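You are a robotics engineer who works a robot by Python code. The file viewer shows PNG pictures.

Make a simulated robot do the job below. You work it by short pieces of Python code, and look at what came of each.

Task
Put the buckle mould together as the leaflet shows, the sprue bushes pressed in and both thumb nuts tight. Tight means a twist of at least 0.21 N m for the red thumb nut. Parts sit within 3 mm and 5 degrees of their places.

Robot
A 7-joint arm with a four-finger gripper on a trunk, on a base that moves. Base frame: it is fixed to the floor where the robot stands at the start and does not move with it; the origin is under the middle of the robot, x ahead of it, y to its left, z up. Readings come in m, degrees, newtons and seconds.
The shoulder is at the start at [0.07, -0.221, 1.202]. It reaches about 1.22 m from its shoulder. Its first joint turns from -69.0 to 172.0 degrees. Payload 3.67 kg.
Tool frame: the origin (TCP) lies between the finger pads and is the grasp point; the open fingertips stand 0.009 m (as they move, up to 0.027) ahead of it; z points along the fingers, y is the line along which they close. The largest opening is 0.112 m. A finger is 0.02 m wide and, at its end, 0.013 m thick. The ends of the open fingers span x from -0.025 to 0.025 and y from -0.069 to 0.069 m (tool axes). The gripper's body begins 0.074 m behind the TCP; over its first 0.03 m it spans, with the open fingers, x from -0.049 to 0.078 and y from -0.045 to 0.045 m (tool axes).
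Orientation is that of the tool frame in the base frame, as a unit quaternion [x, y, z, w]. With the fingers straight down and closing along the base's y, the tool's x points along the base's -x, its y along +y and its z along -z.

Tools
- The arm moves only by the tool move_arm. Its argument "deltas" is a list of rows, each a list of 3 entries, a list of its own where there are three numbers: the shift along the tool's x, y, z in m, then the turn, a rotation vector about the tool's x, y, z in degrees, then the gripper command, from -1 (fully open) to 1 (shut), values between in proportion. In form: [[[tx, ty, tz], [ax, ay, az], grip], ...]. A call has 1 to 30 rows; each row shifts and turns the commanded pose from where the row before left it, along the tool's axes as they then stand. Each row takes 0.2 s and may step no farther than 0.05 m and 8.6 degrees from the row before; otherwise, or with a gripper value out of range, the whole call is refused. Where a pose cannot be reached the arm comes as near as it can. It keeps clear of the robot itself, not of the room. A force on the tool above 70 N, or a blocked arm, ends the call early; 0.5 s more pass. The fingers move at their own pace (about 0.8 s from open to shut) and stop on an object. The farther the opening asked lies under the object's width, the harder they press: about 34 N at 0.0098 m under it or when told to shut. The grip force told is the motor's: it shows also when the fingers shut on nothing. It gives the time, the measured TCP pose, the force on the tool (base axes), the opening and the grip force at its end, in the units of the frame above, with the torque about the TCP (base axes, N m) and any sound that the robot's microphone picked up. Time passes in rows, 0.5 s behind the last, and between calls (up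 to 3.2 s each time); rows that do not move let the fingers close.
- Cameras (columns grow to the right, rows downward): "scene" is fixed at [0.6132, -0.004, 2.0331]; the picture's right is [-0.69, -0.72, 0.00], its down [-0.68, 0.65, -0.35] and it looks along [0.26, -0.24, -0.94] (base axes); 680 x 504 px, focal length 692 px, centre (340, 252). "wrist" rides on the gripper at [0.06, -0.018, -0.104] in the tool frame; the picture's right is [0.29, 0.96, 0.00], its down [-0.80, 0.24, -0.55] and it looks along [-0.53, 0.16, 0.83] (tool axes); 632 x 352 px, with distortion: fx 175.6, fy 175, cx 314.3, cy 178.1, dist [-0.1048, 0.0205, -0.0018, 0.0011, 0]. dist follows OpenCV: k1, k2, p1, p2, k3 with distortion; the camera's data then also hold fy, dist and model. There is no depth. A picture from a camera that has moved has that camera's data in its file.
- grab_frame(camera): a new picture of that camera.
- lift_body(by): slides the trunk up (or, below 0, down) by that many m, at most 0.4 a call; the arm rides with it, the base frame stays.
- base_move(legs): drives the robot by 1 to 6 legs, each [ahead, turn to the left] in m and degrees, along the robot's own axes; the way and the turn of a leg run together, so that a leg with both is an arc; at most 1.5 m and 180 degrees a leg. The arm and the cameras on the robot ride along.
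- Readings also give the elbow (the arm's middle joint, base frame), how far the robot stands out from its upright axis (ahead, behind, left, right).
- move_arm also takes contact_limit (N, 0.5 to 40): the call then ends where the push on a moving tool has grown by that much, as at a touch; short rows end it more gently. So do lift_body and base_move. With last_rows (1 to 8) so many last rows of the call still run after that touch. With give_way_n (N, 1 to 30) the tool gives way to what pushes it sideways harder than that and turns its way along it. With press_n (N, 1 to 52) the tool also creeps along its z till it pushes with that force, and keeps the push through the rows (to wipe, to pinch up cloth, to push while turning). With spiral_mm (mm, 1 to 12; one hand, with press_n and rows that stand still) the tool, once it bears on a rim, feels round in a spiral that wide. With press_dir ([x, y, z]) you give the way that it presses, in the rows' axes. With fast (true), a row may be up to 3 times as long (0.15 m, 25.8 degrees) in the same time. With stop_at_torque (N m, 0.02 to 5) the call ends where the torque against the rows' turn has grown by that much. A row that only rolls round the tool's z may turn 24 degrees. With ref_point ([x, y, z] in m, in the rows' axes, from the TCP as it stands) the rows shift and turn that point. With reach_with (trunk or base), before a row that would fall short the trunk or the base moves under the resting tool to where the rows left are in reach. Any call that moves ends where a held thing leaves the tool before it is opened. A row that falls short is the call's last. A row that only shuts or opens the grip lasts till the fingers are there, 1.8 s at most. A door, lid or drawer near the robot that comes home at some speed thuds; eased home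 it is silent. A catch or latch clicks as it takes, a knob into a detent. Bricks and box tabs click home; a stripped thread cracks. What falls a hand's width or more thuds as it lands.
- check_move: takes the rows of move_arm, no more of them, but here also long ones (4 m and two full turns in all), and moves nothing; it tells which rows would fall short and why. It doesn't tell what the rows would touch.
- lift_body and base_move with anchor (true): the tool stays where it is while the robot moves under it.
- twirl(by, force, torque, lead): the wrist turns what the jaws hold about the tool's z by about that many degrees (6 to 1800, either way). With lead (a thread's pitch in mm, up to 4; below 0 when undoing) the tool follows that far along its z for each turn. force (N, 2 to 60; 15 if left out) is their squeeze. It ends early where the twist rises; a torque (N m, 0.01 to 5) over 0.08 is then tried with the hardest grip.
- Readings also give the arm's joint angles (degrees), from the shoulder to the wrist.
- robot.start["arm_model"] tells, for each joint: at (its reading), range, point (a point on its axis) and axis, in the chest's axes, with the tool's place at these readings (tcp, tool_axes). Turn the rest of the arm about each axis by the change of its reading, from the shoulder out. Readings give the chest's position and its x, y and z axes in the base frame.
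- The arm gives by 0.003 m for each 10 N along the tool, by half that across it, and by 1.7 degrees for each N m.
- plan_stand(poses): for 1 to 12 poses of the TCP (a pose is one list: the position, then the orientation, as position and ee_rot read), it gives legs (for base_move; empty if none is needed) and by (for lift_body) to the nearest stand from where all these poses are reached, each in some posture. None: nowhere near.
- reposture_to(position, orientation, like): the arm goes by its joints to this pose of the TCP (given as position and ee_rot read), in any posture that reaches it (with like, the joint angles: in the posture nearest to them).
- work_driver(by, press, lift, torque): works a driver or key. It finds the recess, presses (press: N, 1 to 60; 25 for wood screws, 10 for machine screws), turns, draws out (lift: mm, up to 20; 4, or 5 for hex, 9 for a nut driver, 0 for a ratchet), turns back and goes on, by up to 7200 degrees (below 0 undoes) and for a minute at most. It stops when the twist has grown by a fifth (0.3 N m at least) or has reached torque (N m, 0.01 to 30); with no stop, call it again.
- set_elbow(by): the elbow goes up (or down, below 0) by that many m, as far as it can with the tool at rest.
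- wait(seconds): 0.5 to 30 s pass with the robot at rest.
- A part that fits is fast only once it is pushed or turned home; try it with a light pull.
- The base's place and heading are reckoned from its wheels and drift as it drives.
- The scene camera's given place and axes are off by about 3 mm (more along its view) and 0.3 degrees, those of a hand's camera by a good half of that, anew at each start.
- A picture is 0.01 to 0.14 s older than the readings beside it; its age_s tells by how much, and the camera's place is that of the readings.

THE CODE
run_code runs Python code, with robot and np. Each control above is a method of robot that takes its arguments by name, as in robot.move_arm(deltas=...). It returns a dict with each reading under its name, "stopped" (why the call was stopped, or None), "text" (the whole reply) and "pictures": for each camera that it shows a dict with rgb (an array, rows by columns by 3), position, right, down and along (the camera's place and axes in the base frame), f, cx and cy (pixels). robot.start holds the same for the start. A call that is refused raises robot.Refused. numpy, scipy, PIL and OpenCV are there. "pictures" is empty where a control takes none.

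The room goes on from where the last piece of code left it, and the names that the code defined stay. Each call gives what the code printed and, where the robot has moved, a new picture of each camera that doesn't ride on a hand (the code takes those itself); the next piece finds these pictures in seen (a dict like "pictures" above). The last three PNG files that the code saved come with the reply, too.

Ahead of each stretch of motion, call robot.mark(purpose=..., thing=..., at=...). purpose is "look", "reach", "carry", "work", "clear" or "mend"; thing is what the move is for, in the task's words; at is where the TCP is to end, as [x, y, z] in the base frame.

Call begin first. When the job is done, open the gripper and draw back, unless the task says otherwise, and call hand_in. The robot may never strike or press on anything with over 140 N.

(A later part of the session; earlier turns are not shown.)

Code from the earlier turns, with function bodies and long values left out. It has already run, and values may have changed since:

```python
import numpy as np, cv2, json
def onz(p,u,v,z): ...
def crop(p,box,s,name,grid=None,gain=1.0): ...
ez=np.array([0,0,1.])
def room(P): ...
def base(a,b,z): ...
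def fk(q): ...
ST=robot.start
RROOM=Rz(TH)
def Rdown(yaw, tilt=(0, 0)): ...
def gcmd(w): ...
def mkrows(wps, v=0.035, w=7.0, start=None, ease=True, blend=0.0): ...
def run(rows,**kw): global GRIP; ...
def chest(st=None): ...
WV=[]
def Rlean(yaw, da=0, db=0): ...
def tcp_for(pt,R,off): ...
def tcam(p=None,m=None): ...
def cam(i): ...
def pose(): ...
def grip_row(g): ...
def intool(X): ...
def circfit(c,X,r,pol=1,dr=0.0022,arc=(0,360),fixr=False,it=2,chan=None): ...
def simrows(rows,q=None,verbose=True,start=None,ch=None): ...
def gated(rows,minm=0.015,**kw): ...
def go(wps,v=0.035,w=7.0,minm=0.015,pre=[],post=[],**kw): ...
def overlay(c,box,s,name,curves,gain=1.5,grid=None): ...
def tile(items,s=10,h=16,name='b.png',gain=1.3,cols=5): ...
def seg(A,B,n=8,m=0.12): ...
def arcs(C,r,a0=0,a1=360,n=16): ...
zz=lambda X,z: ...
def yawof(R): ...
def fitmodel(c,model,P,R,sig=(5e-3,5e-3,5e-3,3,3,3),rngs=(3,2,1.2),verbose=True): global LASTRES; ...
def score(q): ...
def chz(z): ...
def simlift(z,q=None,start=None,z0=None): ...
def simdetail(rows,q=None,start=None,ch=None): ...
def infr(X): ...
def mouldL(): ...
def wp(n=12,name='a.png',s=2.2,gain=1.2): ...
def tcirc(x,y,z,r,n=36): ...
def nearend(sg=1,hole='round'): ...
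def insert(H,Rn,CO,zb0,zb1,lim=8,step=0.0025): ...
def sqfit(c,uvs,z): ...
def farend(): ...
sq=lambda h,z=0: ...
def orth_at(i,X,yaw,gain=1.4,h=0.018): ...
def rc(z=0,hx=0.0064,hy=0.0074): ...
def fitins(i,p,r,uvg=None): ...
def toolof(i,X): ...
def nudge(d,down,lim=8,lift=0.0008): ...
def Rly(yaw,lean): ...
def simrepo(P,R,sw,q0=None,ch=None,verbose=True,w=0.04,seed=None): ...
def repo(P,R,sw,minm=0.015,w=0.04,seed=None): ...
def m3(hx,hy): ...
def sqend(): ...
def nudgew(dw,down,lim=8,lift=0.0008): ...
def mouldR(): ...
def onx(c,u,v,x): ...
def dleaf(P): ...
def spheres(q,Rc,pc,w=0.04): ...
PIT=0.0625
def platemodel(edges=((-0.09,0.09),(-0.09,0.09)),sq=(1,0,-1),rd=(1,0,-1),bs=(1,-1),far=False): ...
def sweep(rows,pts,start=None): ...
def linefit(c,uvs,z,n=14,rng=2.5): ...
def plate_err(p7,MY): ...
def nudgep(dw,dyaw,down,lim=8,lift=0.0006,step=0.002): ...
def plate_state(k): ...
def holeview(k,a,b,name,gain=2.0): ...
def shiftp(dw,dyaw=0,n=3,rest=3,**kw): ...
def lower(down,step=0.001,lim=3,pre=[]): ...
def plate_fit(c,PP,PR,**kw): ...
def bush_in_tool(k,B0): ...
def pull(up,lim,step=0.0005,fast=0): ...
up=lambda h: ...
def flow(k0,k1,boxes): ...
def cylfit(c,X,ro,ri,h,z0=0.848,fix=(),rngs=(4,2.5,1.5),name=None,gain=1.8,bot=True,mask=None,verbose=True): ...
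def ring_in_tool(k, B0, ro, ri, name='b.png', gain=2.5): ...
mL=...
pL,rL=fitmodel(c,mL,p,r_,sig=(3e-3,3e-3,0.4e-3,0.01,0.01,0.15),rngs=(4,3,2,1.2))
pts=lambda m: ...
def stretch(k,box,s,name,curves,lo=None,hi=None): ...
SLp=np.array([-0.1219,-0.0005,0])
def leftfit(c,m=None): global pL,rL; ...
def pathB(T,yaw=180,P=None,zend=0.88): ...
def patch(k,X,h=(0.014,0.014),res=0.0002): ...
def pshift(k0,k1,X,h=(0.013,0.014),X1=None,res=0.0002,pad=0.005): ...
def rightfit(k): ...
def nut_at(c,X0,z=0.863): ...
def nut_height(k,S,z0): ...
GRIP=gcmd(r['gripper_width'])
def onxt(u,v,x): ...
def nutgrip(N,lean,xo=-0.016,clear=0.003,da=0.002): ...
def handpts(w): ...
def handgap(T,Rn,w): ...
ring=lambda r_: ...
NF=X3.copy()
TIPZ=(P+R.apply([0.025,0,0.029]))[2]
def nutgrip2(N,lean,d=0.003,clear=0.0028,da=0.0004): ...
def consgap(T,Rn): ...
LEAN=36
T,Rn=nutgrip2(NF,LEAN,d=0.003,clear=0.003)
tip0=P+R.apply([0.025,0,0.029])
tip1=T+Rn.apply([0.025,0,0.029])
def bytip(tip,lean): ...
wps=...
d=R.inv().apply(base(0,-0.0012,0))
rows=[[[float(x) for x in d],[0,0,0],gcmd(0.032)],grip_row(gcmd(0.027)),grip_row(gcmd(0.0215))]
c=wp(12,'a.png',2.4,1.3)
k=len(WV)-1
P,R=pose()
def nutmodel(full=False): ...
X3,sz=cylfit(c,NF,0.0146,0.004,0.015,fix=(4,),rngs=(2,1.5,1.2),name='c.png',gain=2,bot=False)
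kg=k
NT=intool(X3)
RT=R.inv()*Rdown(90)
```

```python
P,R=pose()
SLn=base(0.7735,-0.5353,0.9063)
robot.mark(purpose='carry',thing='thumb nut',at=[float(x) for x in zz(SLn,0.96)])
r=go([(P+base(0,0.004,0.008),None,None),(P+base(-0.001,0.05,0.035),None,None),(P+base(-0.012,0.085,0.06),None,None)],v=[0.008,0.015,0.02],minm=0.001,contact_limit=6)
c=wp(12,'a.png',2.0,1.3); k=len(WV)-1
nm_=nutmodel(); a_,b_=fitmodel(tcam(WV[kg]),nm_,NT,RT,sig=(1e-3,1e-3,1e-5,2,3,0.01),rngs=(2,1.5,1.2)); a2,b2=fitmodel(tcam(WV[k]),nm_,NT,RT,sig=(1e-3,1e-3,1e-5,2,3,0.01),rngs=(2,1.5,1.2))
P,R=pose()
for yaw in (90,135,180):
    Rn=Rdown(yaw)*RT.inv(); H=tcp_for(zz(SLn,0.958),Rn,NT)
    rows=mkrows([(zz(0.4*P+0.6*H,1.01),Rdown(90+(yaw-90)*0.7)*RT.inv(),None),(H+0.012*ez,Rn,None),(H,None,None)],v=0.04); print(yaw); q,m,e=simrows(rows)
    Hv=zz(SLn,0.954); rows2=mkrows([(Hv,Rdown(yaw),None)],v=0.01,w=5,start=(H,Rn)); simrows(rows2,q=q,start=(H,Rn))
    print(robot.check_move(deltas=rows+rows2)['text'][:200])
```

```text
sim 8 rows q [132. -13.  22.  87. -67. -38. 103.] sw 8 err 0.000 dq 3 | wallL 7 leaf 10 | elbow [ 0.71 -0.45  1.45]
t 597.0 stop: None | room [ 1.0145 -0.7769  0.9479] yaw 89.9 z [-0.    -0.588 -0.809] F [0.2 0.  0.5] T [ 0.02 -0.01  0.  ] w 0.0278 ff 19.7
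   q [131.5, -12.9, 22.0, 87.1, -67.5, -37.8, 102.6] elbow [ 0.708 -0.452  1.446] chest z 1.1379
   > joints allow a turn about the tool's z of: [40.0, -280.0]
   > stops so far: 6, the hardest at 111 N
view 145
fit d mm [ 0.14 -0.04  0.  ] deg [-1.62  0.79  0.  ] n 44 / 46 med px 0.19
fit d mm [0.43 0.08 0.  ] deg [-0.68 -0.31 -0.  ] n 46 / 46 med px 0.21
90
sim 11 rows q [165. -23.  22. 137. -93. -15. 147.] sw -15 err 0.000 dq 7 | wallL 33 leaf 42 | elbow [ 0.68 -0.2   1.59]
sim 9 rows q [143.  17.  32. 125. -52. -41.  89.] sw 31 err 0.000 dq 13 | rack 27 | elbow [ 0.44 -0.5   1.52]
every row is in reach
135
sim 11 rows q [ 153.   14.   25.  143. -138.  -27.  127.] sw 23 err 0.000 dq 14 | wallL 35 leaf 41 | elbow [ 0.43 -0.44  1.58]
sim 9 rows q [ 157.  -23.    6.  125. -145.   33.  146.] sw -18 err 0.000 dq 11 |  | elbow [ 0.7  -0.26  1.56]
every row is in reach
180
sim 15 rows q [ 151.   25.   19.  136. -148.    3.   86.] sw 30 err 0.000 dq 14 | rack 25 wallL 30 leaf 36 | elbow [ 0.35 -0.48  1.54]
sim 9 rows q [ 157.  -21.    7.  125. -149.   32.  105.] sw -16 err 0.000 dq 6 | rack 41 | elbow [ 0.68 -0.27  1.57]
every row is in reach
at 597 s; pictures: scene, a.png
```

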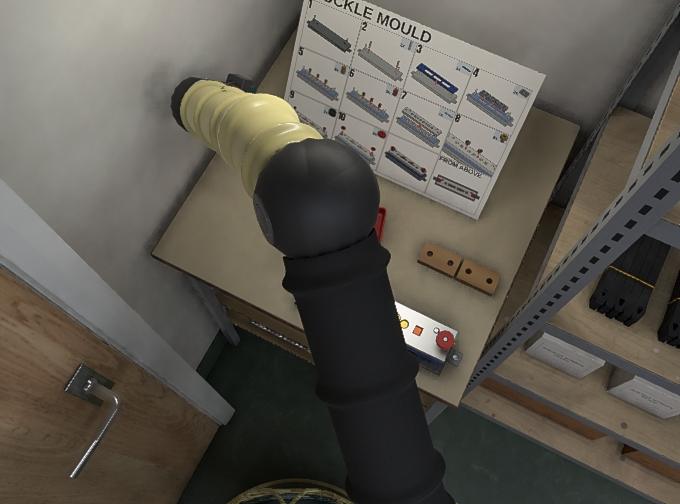

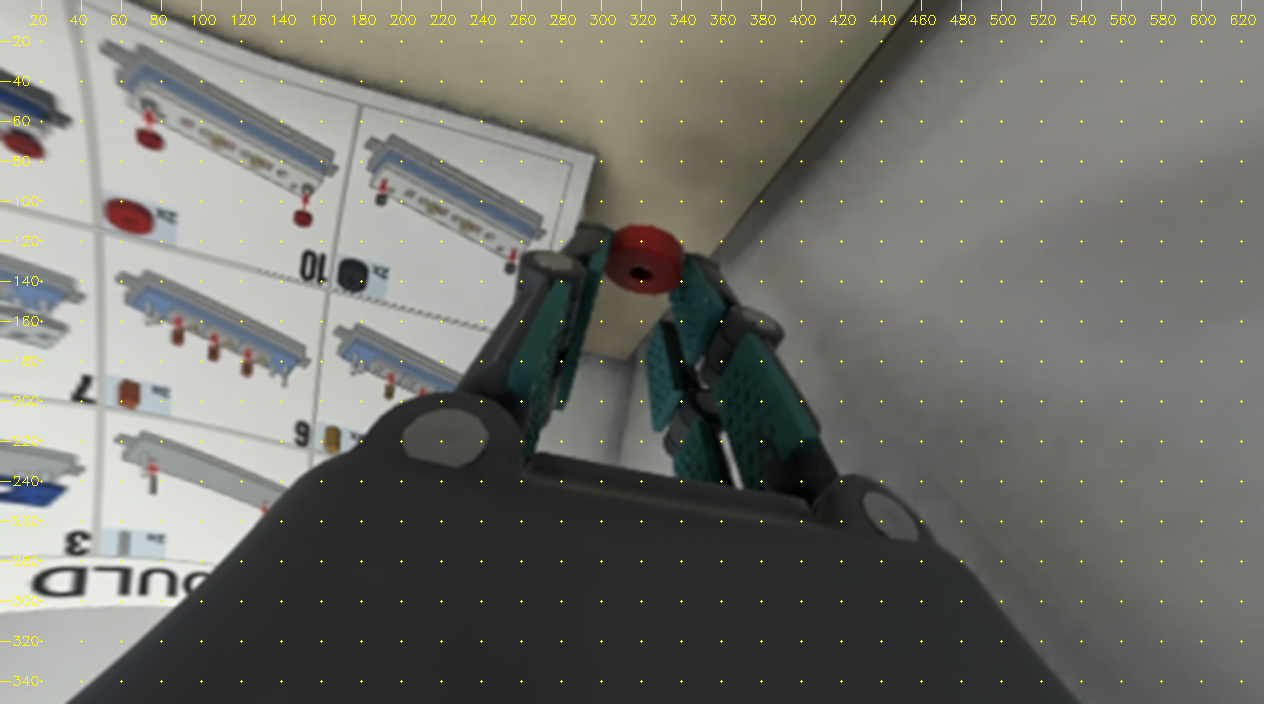

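```python
P,R=pose()
for yaw,via in ((60,None),(40,None),(20,None),(0,None),(230,170),(260,175)):
    Rn=Rdown(yaw)*RT.inv(); H=tcp_for(zz(SLn,0.958),Rn,NT)
    if via is None: wps=[(zz(0.4*P+0.6*H,1.01),Rdown(90+(yaw-90)*0.75)*RT.inv(),None),(H+0.012*ez,Rn,None),(H,None,None)]
    else: wps=[(zz(0.45*P+0.55*H,1.01),Rdown(via),None),(H+0.02*ez,Rn,None),(H,None,None)]
    rows=mkrows(wps,v=0.04); print('---',yaw); q,m,e=simrows(rows)
    Hv=zz(SLn,0.954); rows2=mkrows([(Hv,Rdown(yaw),None)],v=0.01,w=6,start=(H,Rn)); simrows(rows2,q=q,start=(H,Rn))
    if len(rows+rows2)<=30: print(robot.check_move(deltas=rows+rows2)['text'][:200])
```

```text
--- 60
sim 11 rows q [159. -18.  27. 129. -57. -38. 138.] sw -5 err 0.000 dq 5 | wallL 29 leaf 42 | elbow [ 0.66 -0.26  1.58]
sim 8 rows q [145.  14.  30. 125. -47. -38. 116.] sw 27 err 0.000 dq 5 | rack 51 | elbow [ 0.46 -0.48  1.54]
every row is in reach
--- 40
sim 11 rows q [155. -17.  26. 122. -44. -49. 142.] sw -3 err 0.000 dq 5 | wallL 26 leaf 43 | elbow [ 0.67 -0.29  1.57]
sim 8 rows q [147.  10.  27. 125. -41. -35. 130.] sw 22 err 0.000 dq 4 |  | elbow [ 0.48 -0.46  1.55]
every row is in reach
--- 20
sim 13 rows q [151. -16.  24. 117. -32. -58. 149.] sw -2 err 0.000 dq 5 | wallL 22 leaf 39 | elbow [ 0.68 -0.32  1.56]
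sim 8 rows q [149.   6.  24. 125. -33. -32. 143.] sw 17 err 0.000 dq 4 |  | elbow [ 0.51 -0.44  1.57]
every row is in reach
--- 0
sim 15 rows q [148. -15.  21. 112. -22. -65. 157.] sw -1 err 0.000 dq 5 | wallL 20 leaf 37 | elbow [ 0.68 -0.35  1.54]
sim 8 rows q [151.   2.  21. 125. -24. -30. 155.] sw 12 err 0.000 dq 5 |  | elbow [ 0.54 -0.41  1.58]
every row is in reach
--- 230
sim 24 rows q [113.  51.  66. 121. -49. -56. -61.] sw 75 err 0.000 dq 9 | rack -68 wallL 25 leaf 34 | elbow [ 0.22 -0.62  1.26]
sim 8 rows q [126.  34.  54. 125. -72. -63. -35.] sw 59 err 0.000 dq 4 | rack -68 | elbow [ 0.34 -0.61  1.38]
--- 260
sim 28 rows q [108.  45.  71. 113. -44. -74. -87.] sw 76 err 0.000 dq 8 | rack -68 wallL 25 leaf 33 | elbow [ 0.28 -0.65  1.25]
sim 8 rows q [120.  37.  61. 125. -76. -69. -64.] sw 65 err 0.000 dq 5 | rack -68 | elbow [ 0.33 -0.63  1.34]
at 597 s; pictures: scene
```

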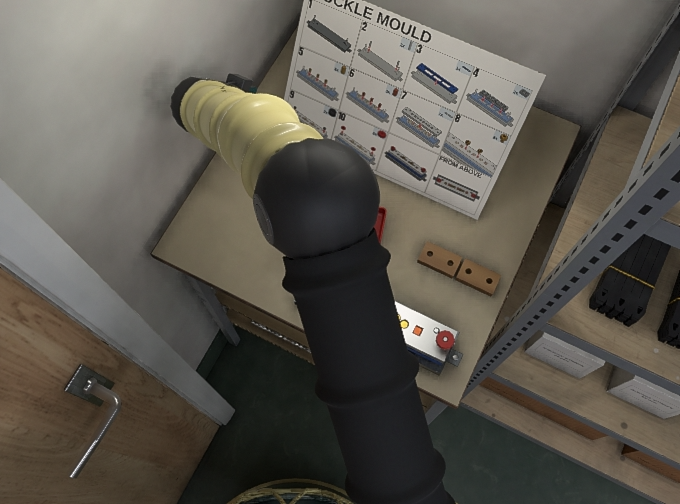

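```python
P,R=pose(); YN=40
Rn=Rdown(YN)*RT.inv(); H=tcp_for(zz(SLn,0.958),Rn,NT)
wps=[(base(0.93,-0.70,0.99),Rdown(82)*RT.inv(),None),(zz(0.15*P+0.85*H,1.005),Rdown(46)*RT.inv(),None),(H+0.008*ez,Rn,None),(H,None,None)]
r=go(wps,v=[0.035,0.04,0.03,0.015],minm=0.015)
c=wp(12,'a.png',2.4,1.2); k=len(WV)-1
overlay(c,(280,60,370,170),9,'b.png',[(c,zz(SLn,0.931)+pts(arcs([0,0,0],0.0033,n=16)),(0,255,0)),(c,zz(SLn,0.916)+pts(arcs([0,0,0],0.009,n=24)),(255,0,0))],gain=1.5)
```

```text
sim 12 rows q [155. -17.  26. 122. -43. -49. 142.] sw -3 err 0.000 dq 5 | wallL 31 leaf 41 | elbow [ 0.67 -0.29  1.57]
t 599.9 stop: None | room [ 0.7748 -0.5334  0.9845] yaw 39.9 z [-0.451 -0.38  -0.807] F [-0.5 -0.  -0.1] T [ 0.   -0.02  0.  ] w 0.0278 ff 18.9
   q [152.3, -12.1, 28.9, 122.4, -49.9, -53.1, 147.7] elbow [ 0.647 -0.329  1.573] chest z 1.1383
   > joints allow a turn about the tool's z of: [10.0, -340.0]
   > stops so far: 6, the hardest at 111 N
view 146
at 600 s; pictures: scene, a.png, b.png
```

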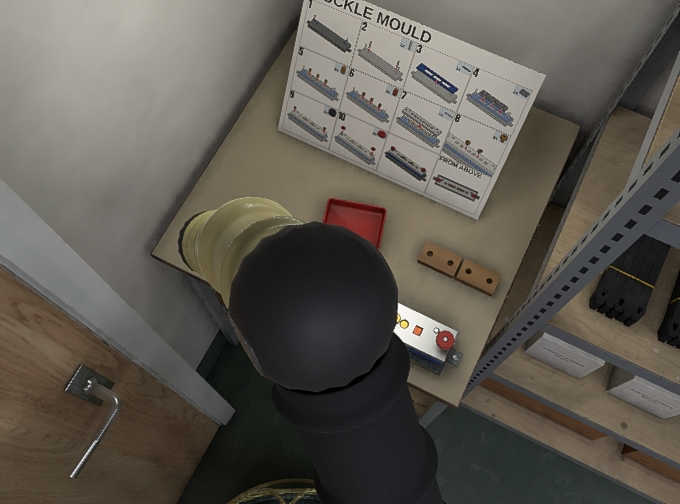

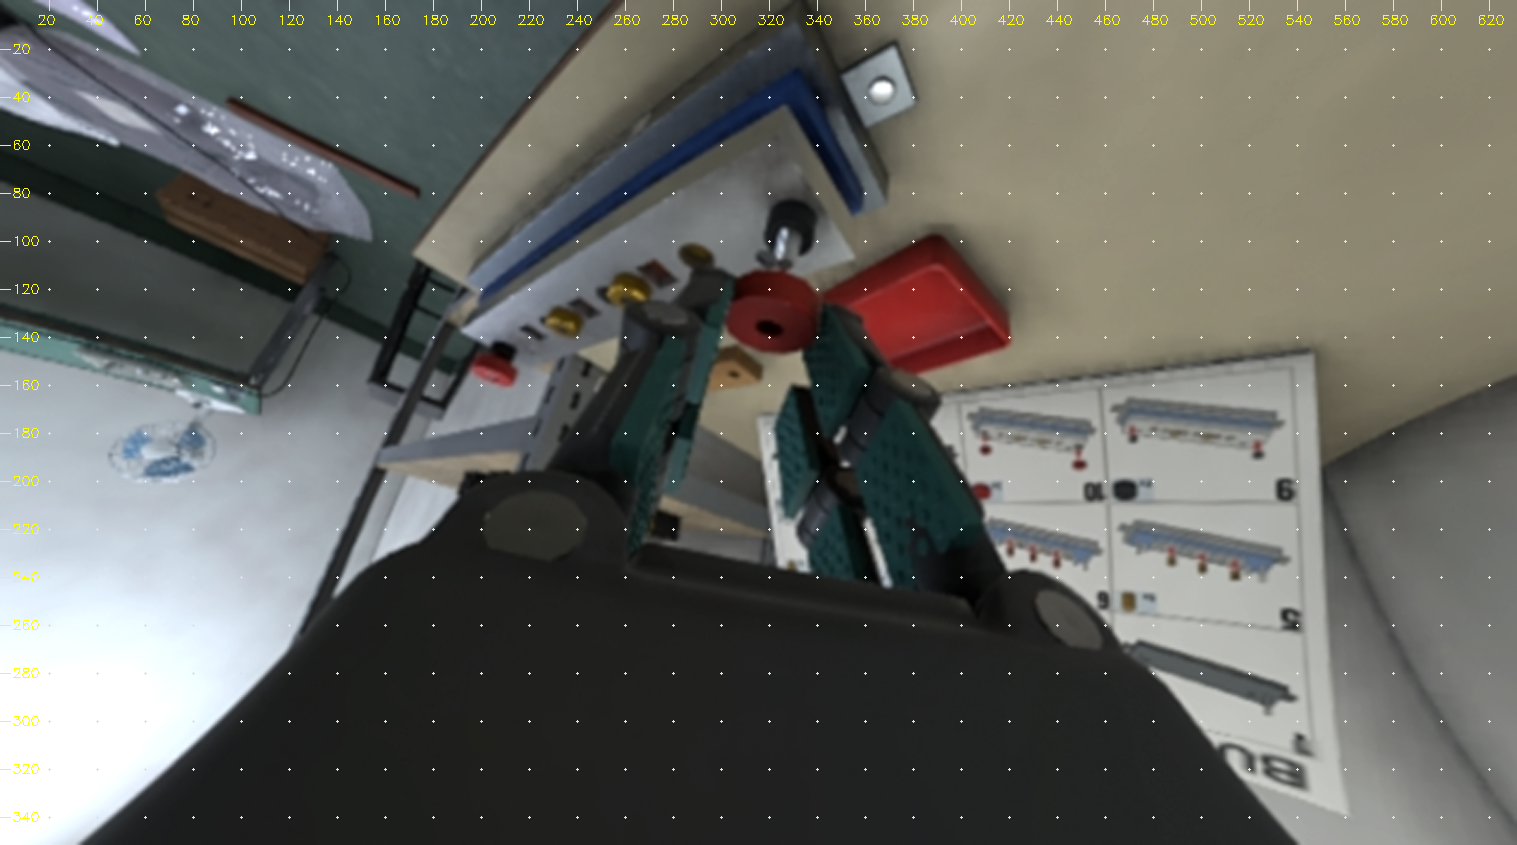

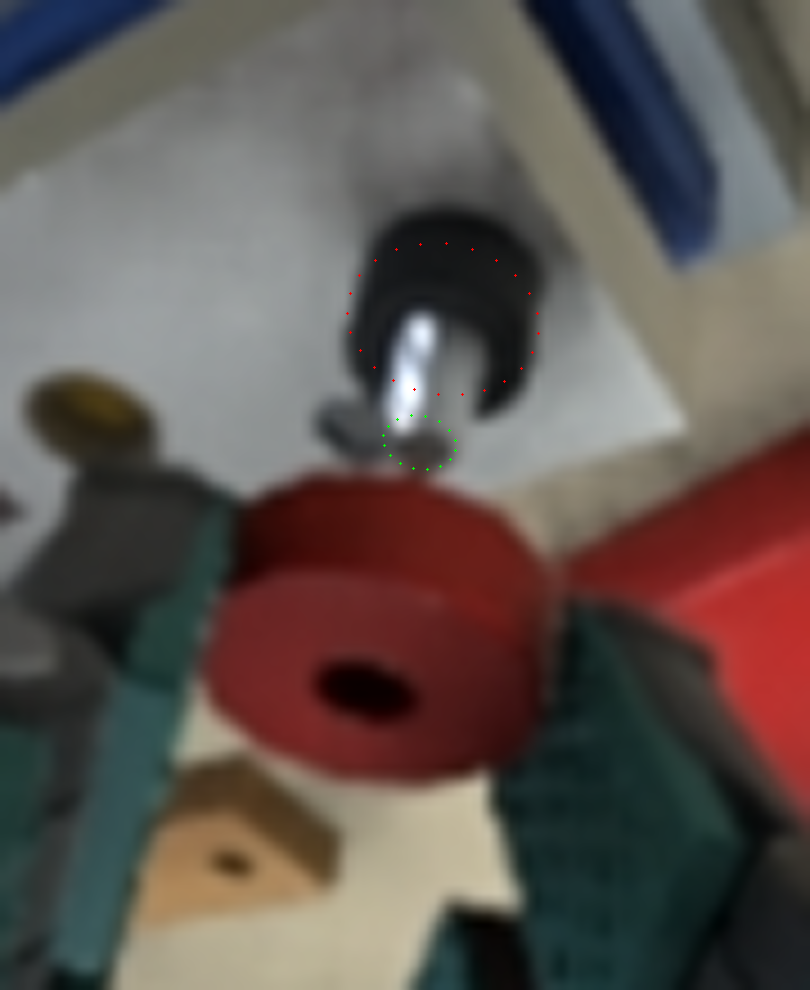

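```python
c114=cam(114); p114,r114=fitmodel(c114,mL,pL,rL,sig=(3e-3,3e-3,0.4e-3,0.01,0.01,0.1),rngs=(3,2,1.2),verbose=False)
for uv in [(300,107.7),(349,122.3)]: print('end edge',r114.inv().apply(onz(c114,*uv,p114[2])-p114).round(4))
HXp=0.1345
mS=seg([-0.130,0.028,0],[0.12,0.028,0],24,0)+seg([-HXp,-0.026,0],[-HXp,0.026,0],10,0)+seg([-0.133,-0.028,0],[-0.118,-0.028,0],4,0)+seg([-0.130,0.028,0.016],[0.10,0.028,0.016],16,0)+seg([-HXp,-0.024,0.016],[-HXp,0.024,0.016],8,0)+arcs([-PIT-0.01255,0,0],0.00775,n=14)
for sz_ in (1e-5,2e-3):
    pS,rS=fitmodel(c,mS,zz(pL,0.9065)+base(-0.0012,-0.0015,0),rL,sig=(3e-3,3e-3,sz_,0.2,0.2,0.5),rngs=(3,2,1.2)); S_=pS+rS.apply(SLp+[0,0,-0.0247]); print('stud top',room(S_).round(4),'in tool',intool(S_).round(4),yawof(rS))
Xs_,szs=cylfit(c,zz(S_,0.916),0.009,0.0042,0.0096,z0=pS[2],fix=(2,3,4),rngs=(2.5,1.5,1.2),mask=lambda P_:np.linalg.norm(P_[:,:2]-S_[:2],axis=1)>0.007)
a2,b2=fitmodel(tcam(WV[k]),nm_,NT,RT,sig=(1e-3,1e-3,1e-5,2,3,0.01),rngs=(2,1.5,1.2))
P,R=pose(); CO=NT+RT.apply([0,0,0.015]); Bt=P+R.apply(CO); print('nut bottom',room(Bt).round(4),'d mm',room(S_-Bt)[:2]*1e3,room(Xs_-Bt)[:2]*1e3)
overlay(c,(180,20,380,170),6,'b.png',[(c,pS+rS.apply(pts(mS)),(255,0,0)),(c,S_+pts(arcs([0,0,0],0.0033,n=16)),(0,255,0)),(c,Xs_+pts(arcs([0,0,0],0.009,n=24)),(255,255,0))],gain=1.5)
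```

```text
end edge [-0.1344 -0.022  -0.    ]
end edge [-0.1336  0.0261 -0.    ]
fit d mm [ 0.41  0.51 -0.  ] deg [-0.01 -0.28  0.14] n 74 / 76 med px 0.18
stud top [ 0.7718 -0.5366  0.9318] in tool [0.0271 0.0006 0.0455] 178.9769909145316
fit d mm [-0.6   1.47 -2.16] deg [-0.01 -0.17  0.18] n 73 / 76 med px 0.11
stud top [ 0.7729 -0.5357  0.9337] in tool [0.0271 0.0006 0.0431] 178.93686176343004
[ 0.7723 -0.5372  0.9183] ro 0.0090 ri 0.0042 h 0.0096 n 37 med 0.30
fit d mm [ 0.38 -0.26 -0.  ] deg [-2.39 -0.17  0.  ] n 44 / 46 med px 0.24
nut bottom [ 0.773  -0.5353  0.9432] d mm [-0.1538 -0.443 ] [-0.7912 -1.9392]
at 600 s; pictures: b.png
```

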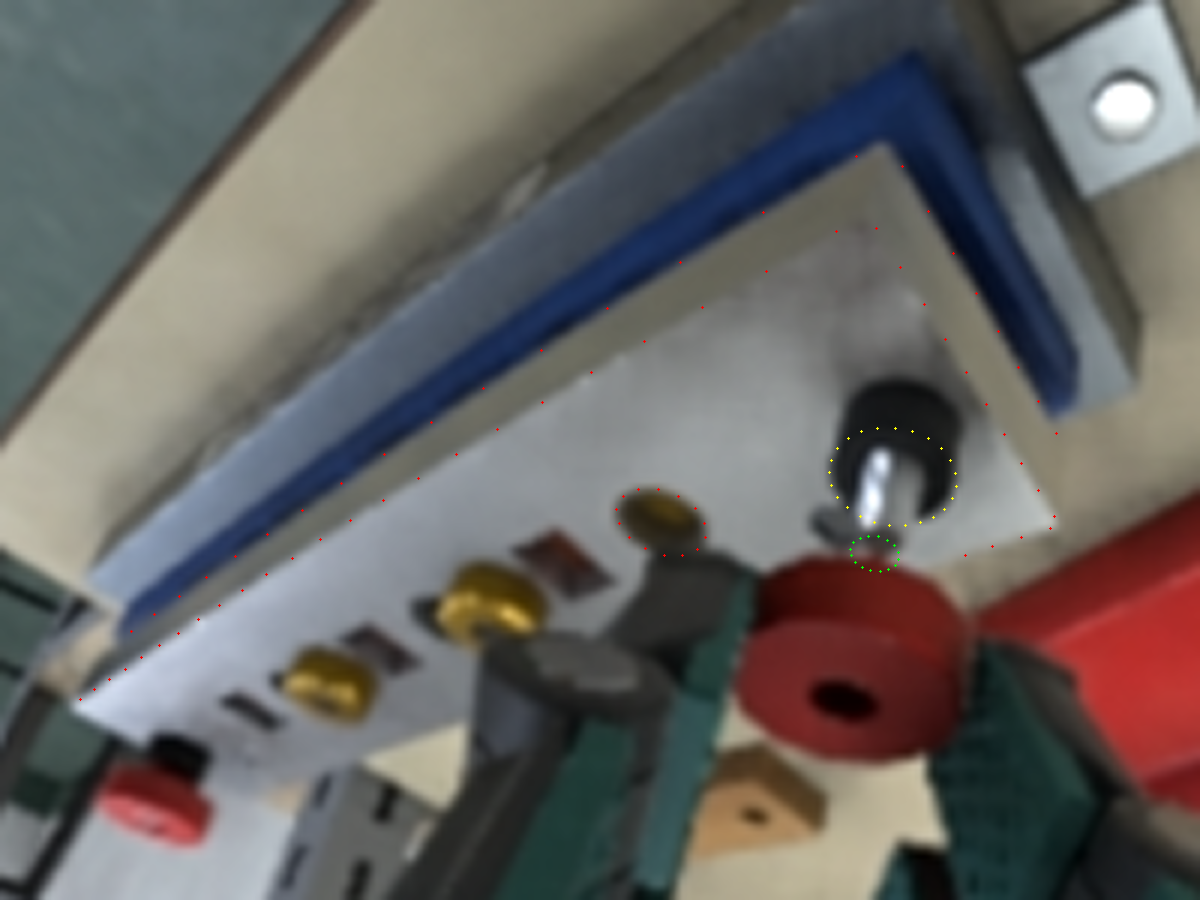

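```python
P,R=pose(); d=R.inv().apply(base(-0.0008,-0.0008,0)-0.004*ez)
dz=R.inv().apply(-ez)
r=lower(0.017,0.001,3.5,pre=[[[float(x) for x in d],[0,0,0],GRIP],[[float(x) for x in dz*0.003],[0,0,0],GRIP]])
c=wp(12,'a.png',2.4,1.2); k=len(WV)-1
mS2=seg([-0.130,0.028,0],[0.12,0.028,0],24,0)+seg([-HXp,-0.012,0],[-HXp,0.026,0],10,0)+seg([-0.130,0.028,0.016],[0.10,0.028,0.016],16,0)+seg([-HXp,-0.024,0.016],[-HXp,0.024,0.016],8,0)
def nutstate(k):
    global pS,rS
    c=cam(k); pS,rS=fitmodel(c,mS2,zz(pS,0.9065),rS,sig=(3e-3,3e-3,1e-5,0.1,0.1,0.3),rngs=(3,2,1.2)); S_=pS+rS.apply(SLp)
    a2,b2=fitmodel(tcam(WV[k]),nm_,NT,RT,sig=(1e-3,1e-3,1e-5,2,3,0.01),rngs=(2,1.5,1.2))
    P,R=pose(); Bt=P+R.apply(CO); print('stud',room(S_).round(4),'nut bottom',room(Bt).round(4),'d mm',room(S_-Bt)[:2]*1e3); return S_,zz(S_-Bt,0)
S_,dw=nutstate(k)
crop(c,(285,80,360,160),11,'b.png',grid=10,gain=1.8)
```

```text
sim 19 rows q [150. -14.  28. 123. -51. -51. 150.] sw 3 err 0.000 dq 0 |  | elbow [ 0.66 -0.34  1.56]
t 602.7 stop: stopped in row 11: the force on the tool changed by as much as was asked; the commanded pose now lies on the row's line, as far along as the tool got | room [ 0.7758 -0.5323  0.9711] yaw 40.0 z [-0.452 -0.38  -0.807] F [0.6 0.5 0.6] T [0.01 0.01 0.01] w 0.0278 ff 19.5
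   q [151.2, -13.0, 28.4, 122.4, -50.6, -51.9, 148.8] elbow [ 0.656 -0.332  1.566] chest z 1.1382
   > joints allow a turn about the tool's z of: [0.0, -340.0]
   > stops so far: 6, the hardest at 111 N
   > stopped in row 11: the force on the tool changed by as much as was asked; the commanded pose now lies on the row's line, as far along as the tool got
view 147
fit d mm [ 0.42  1.2  -0.  ] deg [-0.02 -0.05  0.06] n 57 / 58 med px 0.11
fit d mm [ 0.31 -0.22 -0.  ] deg [-2.47 -0.41 -0.  ] n 43 / 46 med px 0.23
stud [ 0.7726 -0.5346  0.907 ] nut bottom [ 0.7736 -0.5336  0.9296] d mm [-1.0023 -1.0017]
at 603 s; pictures: scene, a.png, b.png
```

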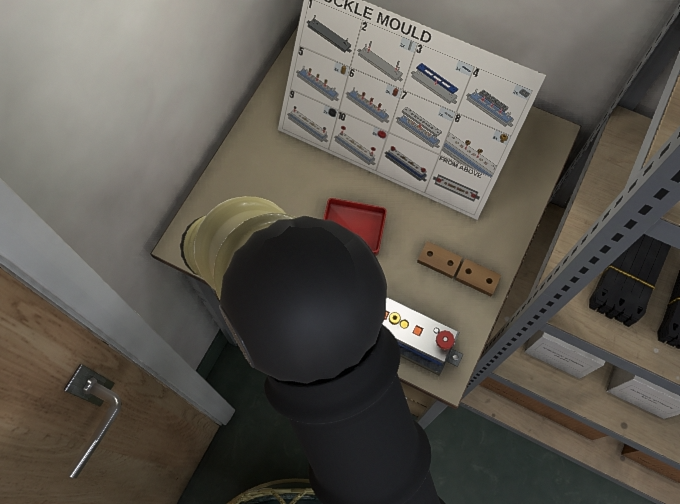

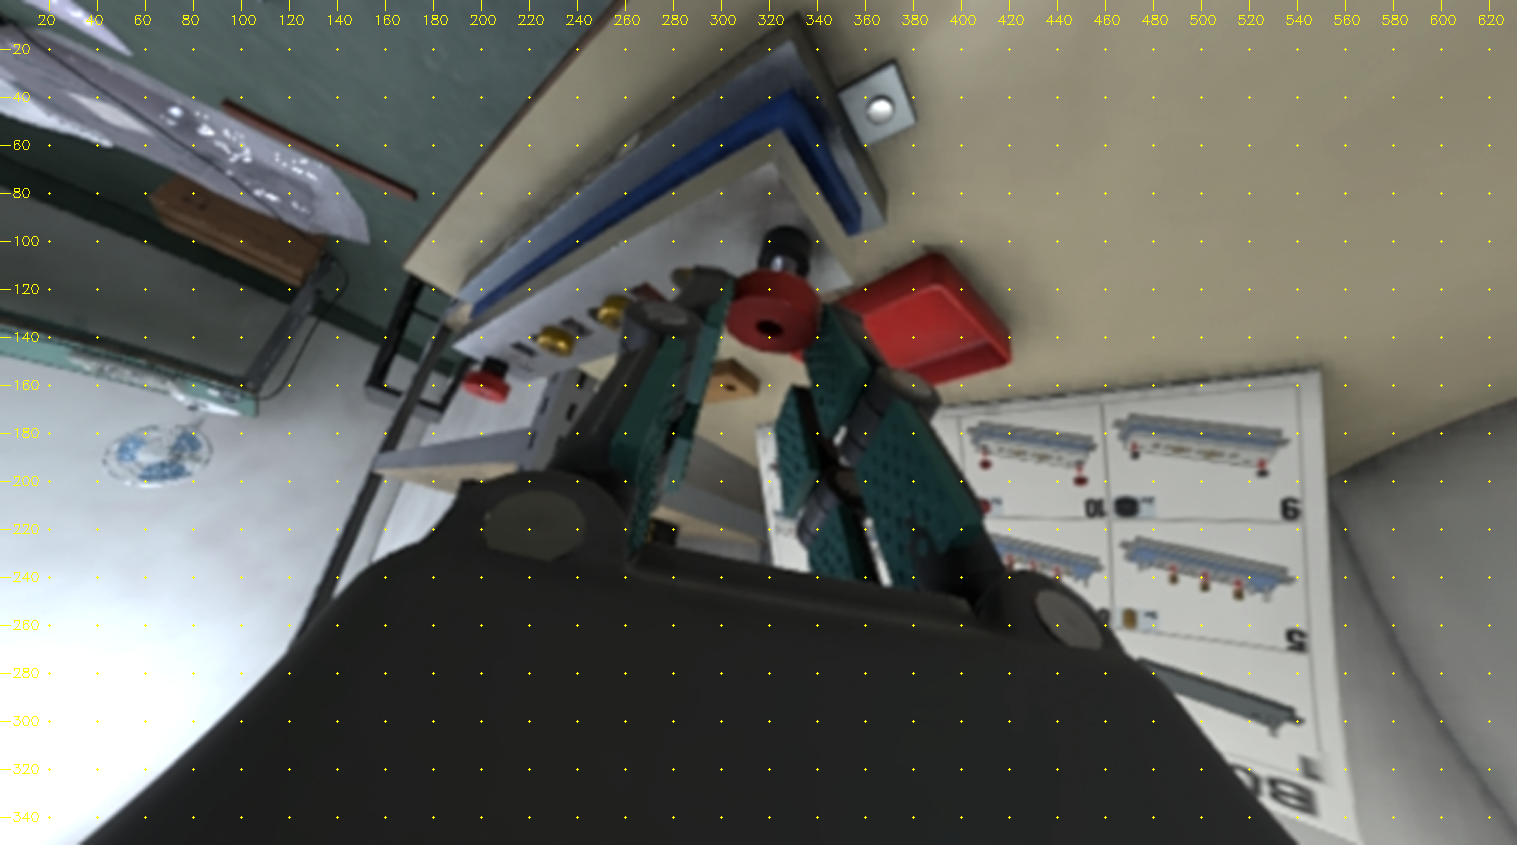

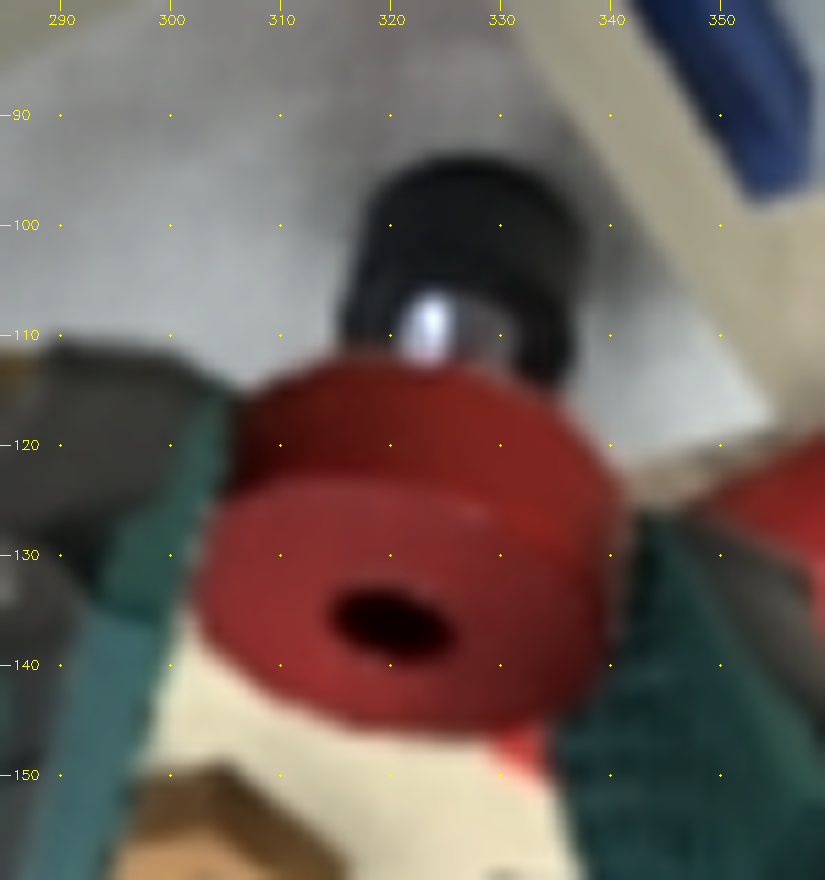

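```python
r=nudgep(dw*0.85,0,0.011,lim=3.5,lift=0.0005,step=0.001)
c=wp(12,'a.png',2.4,1.2); k=len(WV)-1; S_,dw=nutstate(k)
crop(c,(285,80,360,160),11,'b.png',grid=10,gain=1.8)
```

```text
sim 14 rows q [150. -14.  28. 123. -51. -51. 150.] sw 3 err 0.000 dq 0 |  | elbow [ 0.66 -0.34  1.56]
t 604.5 stop: stopped in row 7: the force on the tool changed by as much as was asked; the commanded pose now lies on the row's line, as far along as the tool got | room [ 0.7744 -0.5344  0.9695] yaw 40.0 z [-0.452 -0.38  -0.807] F [ 0.1 -0.1 -0.6] T [-0.03 -0.01  0.  ] w 0.0278 ff 19.4
   q [151.0, -13.2, 28.1, 122.4, -50.7, -51.6, 148.9] elbow [ 0.657 -0.337  1.564] chest z 1.1382
   > joints allow a turn about the tool's z of: [0.0, -340.0]
   > stops so far: 6, the hardest at 111 N
   > stopped in row 7: the force on the tool changed by as much as was asked; the commanded pose now lies on the row's line, as far along as the tool got
view 148
fit d mm [ 1.09 -2.06 -0.  ] deg [-0.02 -0.04  0.01] n 57 / 58 med px 0.11
fit d mm [ 0.41 -0.16 -0.  ] deg [-2.07 -0.66 -0.  ] n 44 / 46 med px 0.21
stud [ 0.7714 -0.5367  0.907 ] nut bottom [ 0.7724 -0.5365  0.9281] d mm [-0.9347 -0.2114]
at 604 s; pictures: scene, a.png, b.png
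```

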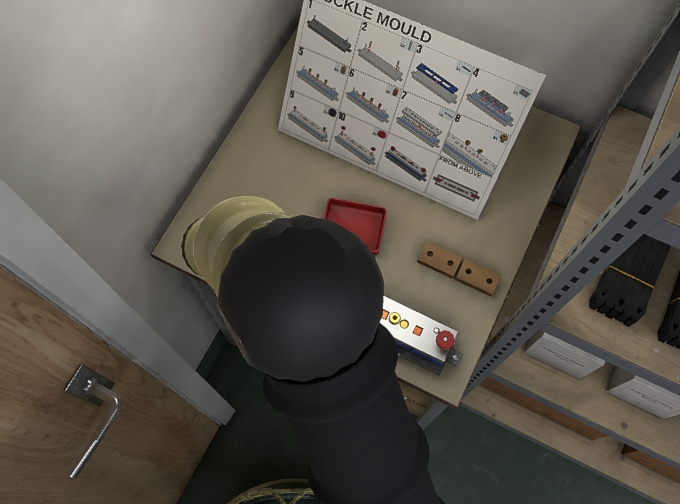

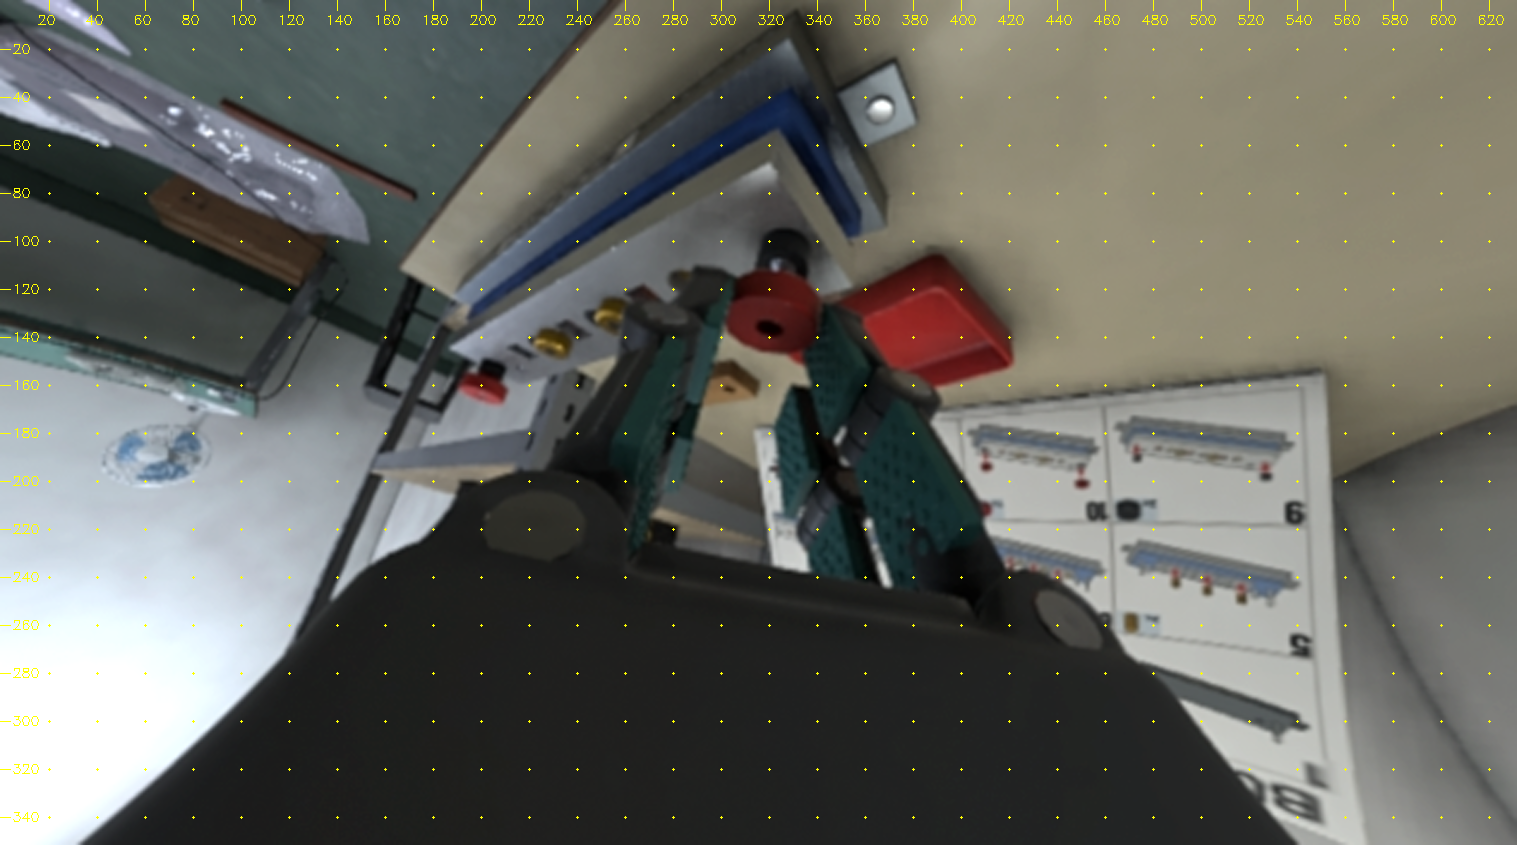

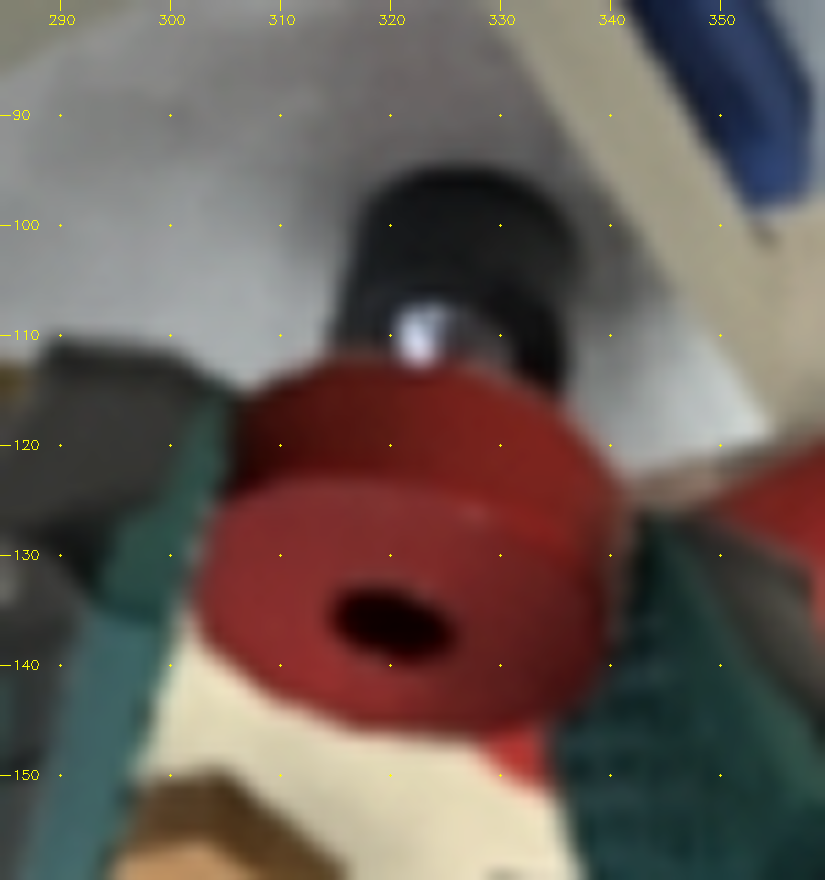

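```python
P,R=pose(); dz=R.inv().apply(-ez)
r=run([grip_row(GRIP)]*3,press_n=5,spiral_mm=3,press_dir=[float(x) for x in dz])
c=wp(12,'a.png',2.4,1.2); k=len(WV)-1; S_,dw=nutstate(k)
crop(c,(285,80,360,160),11,'b.png',grid=10,gain=1.8)
```

```text
t 609.6 stop: stopped in row 3: it sank and bears again, or is held from two sides; the commanded pose is now the measured one | room [ 0.7734 -0.5349  0.9632] yaw 40.5 z [-0.448 -0.384 -0.808] F [ 0.4  0.1 -0.3] T [0.02 0.02 0.  ] w 0.0275 ff 19.3
   q [150.5, -13.6, 27.9, 122.4, -51.1, -51.0, 149.1] elbow [ 0.664 -0.337  1.558] chest z 1.1379
   > mean force: [0.82, -1.9, 3.16]
   > joints allow a turn about the tool's z of: [0.0, -340.0]
   > the tool went since the first touch: [0.0001, -0.0001, -0.0001]
   > stops so far: 6, the hardest at 111 N
   > stopped in row 3: it sank and bears again, or is held from two sides; the commanded pose is now the measured one
view 149
fit d mm [ 0.75  0.21 -0.  ] deg [-0.02 -0.03 -0.13] n 56 / 58 med px 0.20
fit d mm [ 0.67 -0.23  0.  ] deg [-0.44 -0.21 -0.  ] n 45 / 46 med px 0.19
stud [ 0.7707 -0.5362  0.9071] nut bottom [ 0.7719 -0.5367  0.922 ] d mm [-1.1885  0.5023]
at 610 s; pictures: scene, a.png, b.png
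```

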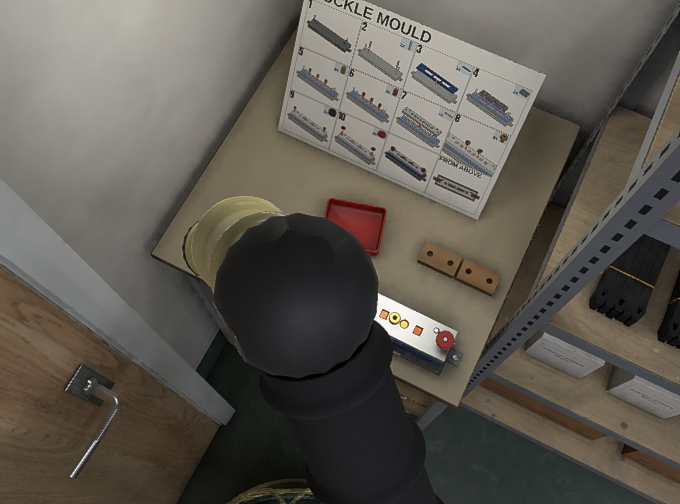

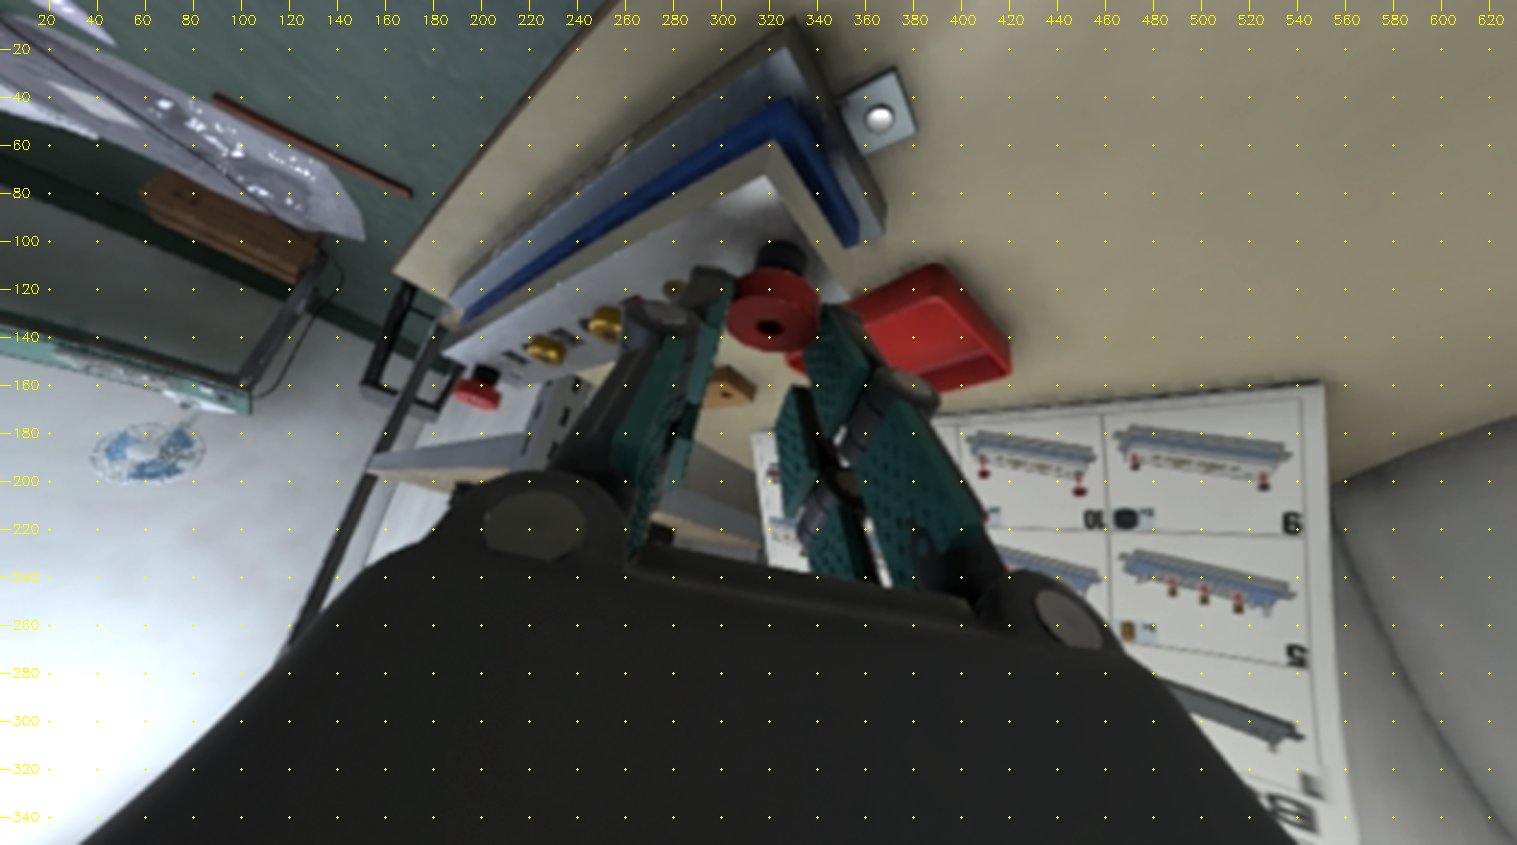

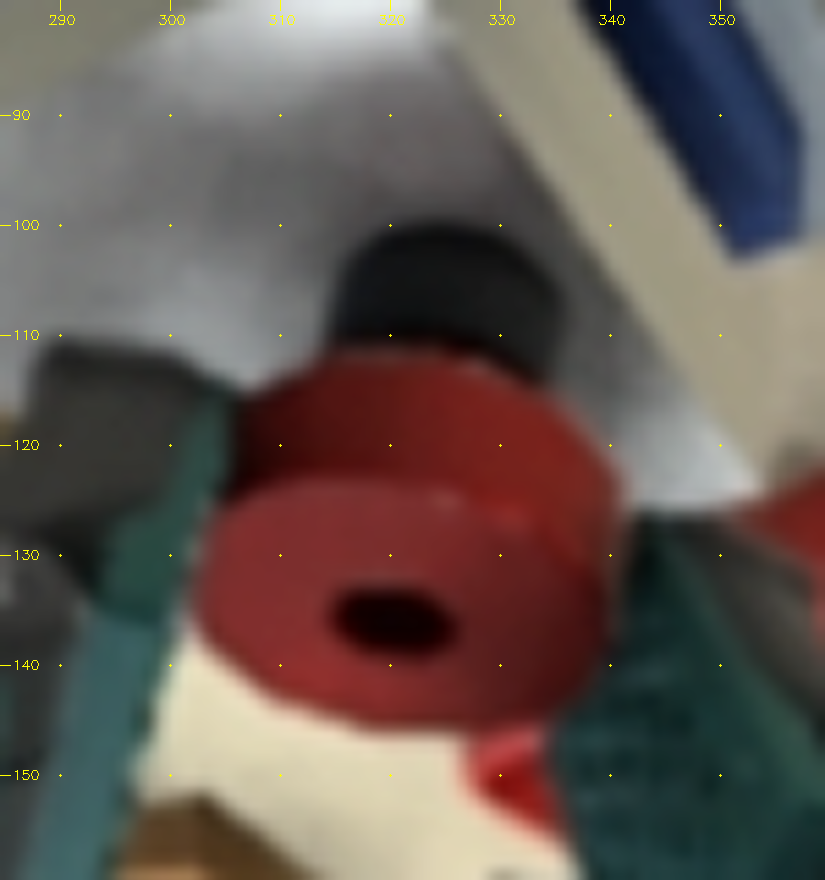

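```python
P,R=pose(); NL=P+R.apply(NT); NL=zz(0.5*(NL+S_),NL[2]); print(room(NL))
up_=P+0.022*ez+base(0.004,0.003,0)
rows=[grip_row(gcmd(0.039))]+mkrows([(up_,None,gcmd(0.039))],v=0.012)
q1,m,e=simrows(rows)
H=zz(NL,0.982)
qf,m,e=simrepo(H,Rdown(180),14,q0=q1,seed=-20)
# fingertip heights along the joint path
Rc,pc=chest(); tips=np.array([[x,y,0.029] for x in (-0.025,0.025) for y in (-0.032,0.032)])
print([round(min((Rc@(fk(q1+s*(qf-q1))[0]+fk(q1+s*(qf-q1))[1]@t)+pc)[2] for t in tips),3) for s in np.linspace(0,1,11)])
```

```text
[ 0.7713 -0.5364  0.937 ]
sim 3 rows q [152. -12.  29. 122. -50. -53. 147.] sw 4 err 0.000 dq 1 |  | elbow [ 0.65 -0.33  1.57]
repo q [153.   5.  22. 125. -26. -34. -23.] sw 14 err 0.000 | 
[[0.775, -0.53, 0.983, 32.442], [0.771, -0.529, 0.98, 25.038], [0.769, -0.529, 0.978, 17.702], [0.769, -0.53, 0.979, 10.485], [0.771, -0.534, 0.98, 3.44]]
[np.float64(0.947), np.float64(0.941), np.float64(0.938), np.float64(0.937), np.float64(0.938), np.float64(0.94), np.float64(0.942), np.float64(0.943), np.float64(0.946), np.float64(0.949), np.float64(0.953)]
at 610 s; pictures: none, as the robot has not moved
```

```python
P,R=pose(); up_=P+0.036*ez+base(0.004,0.003,0); H=zz(NL,0.990)
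robot.mark(purpose='reach',thing='thumb nut',at=[float(x) for x in zz(NL,0.955)])
r=go([(up_,None,gcmd(0.039))],v=0.015,pre=[grip_row(gcmd(0.039))])
r=repo(H,Rdown(180),14,seed=-20)
c=wp(12,'a.png',2.0,1.2); k=len(WV)-1
X,ro,e=circfit(c,NL,0.0144,pol=-1,dr=0.003,it=3,chan=(1,-0.5,-0.5),arc=(-110,110),fixr=True); print(room(X).round(4),intool(X).round(4))
Xb,ri,e=circfit(c,X,0.0044,pol=1,dr=0.0012,it=3,chan=(1,-0.5,-0.5),fixr=True); print(room(Xb).round(4),intool(Xb).round(4))
tile([(k,X)],s=10,h=36,name='b.png',cols=1,gain=1.6)
```

```text
sim 5 rows q [154. -11.  30. 122. -49. -55. 146.] sw 4 err 0.000 dq 1 |  | elbow [ 0.64 -0.33  1.58]
t 611.1 stop: None | room [ 0.7799 -0.5321  0.9979] yaw 40.5 z [-0.448 -0.384 -0.808] F [ 0.7 -0.4 -0.2] T [ 0.01  0.01 -0.02] w 0.0391 ff 0.0
   q [153.4, -11.6, 29.6, 121.9, -49.1, -54.5, 146.1] elbow [ 0.637 -0.327  1.577] chest z 1.1386
   > joints allow a turn about the tool's z of: [10.0, -340.0]
   > stops so far: 6, the hardest at 111 N
repo q [154.   5.  22. 125. -25. -34. -24.] sw 14 err 0.000 | 
[[0.776, -0.532, 0.996, 32.552], [0.772, -0.53, 0.992, 25.097], [0.77, -0.53, 0.989, 17.727], [0.77, -0.531, 0.988, 10.491], [0.771, -0.534, 0.989, 3.44]]
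t 615.9 stop: None | room [ 0.7721 -0.5356  0.9889] yaw 179.9 z [ 0.002 -0.    -1.   ] F [ 0.6 -0.6  0.7] T [ 0.    0.04 -0.03] w 0.0391 ff 0.1
   q [153.5, 5.1, 22.6, 125.0, -25.4, -34.6, -23.5] elbow [ 0.503 -0.403  1.588] chest z 1.1386
   > stops so far: 6, the hardest at 111 N
   swivel 14
view 150
[ 0.774  -0.5356  0.937 ] [-0.0017  0.0002  0.0521]
[ 0.7739 -0.5356  0.937 ] [-0.0015  0.0002  0.0521]
at 616 s; pictures: scene, a.png, b.png
```

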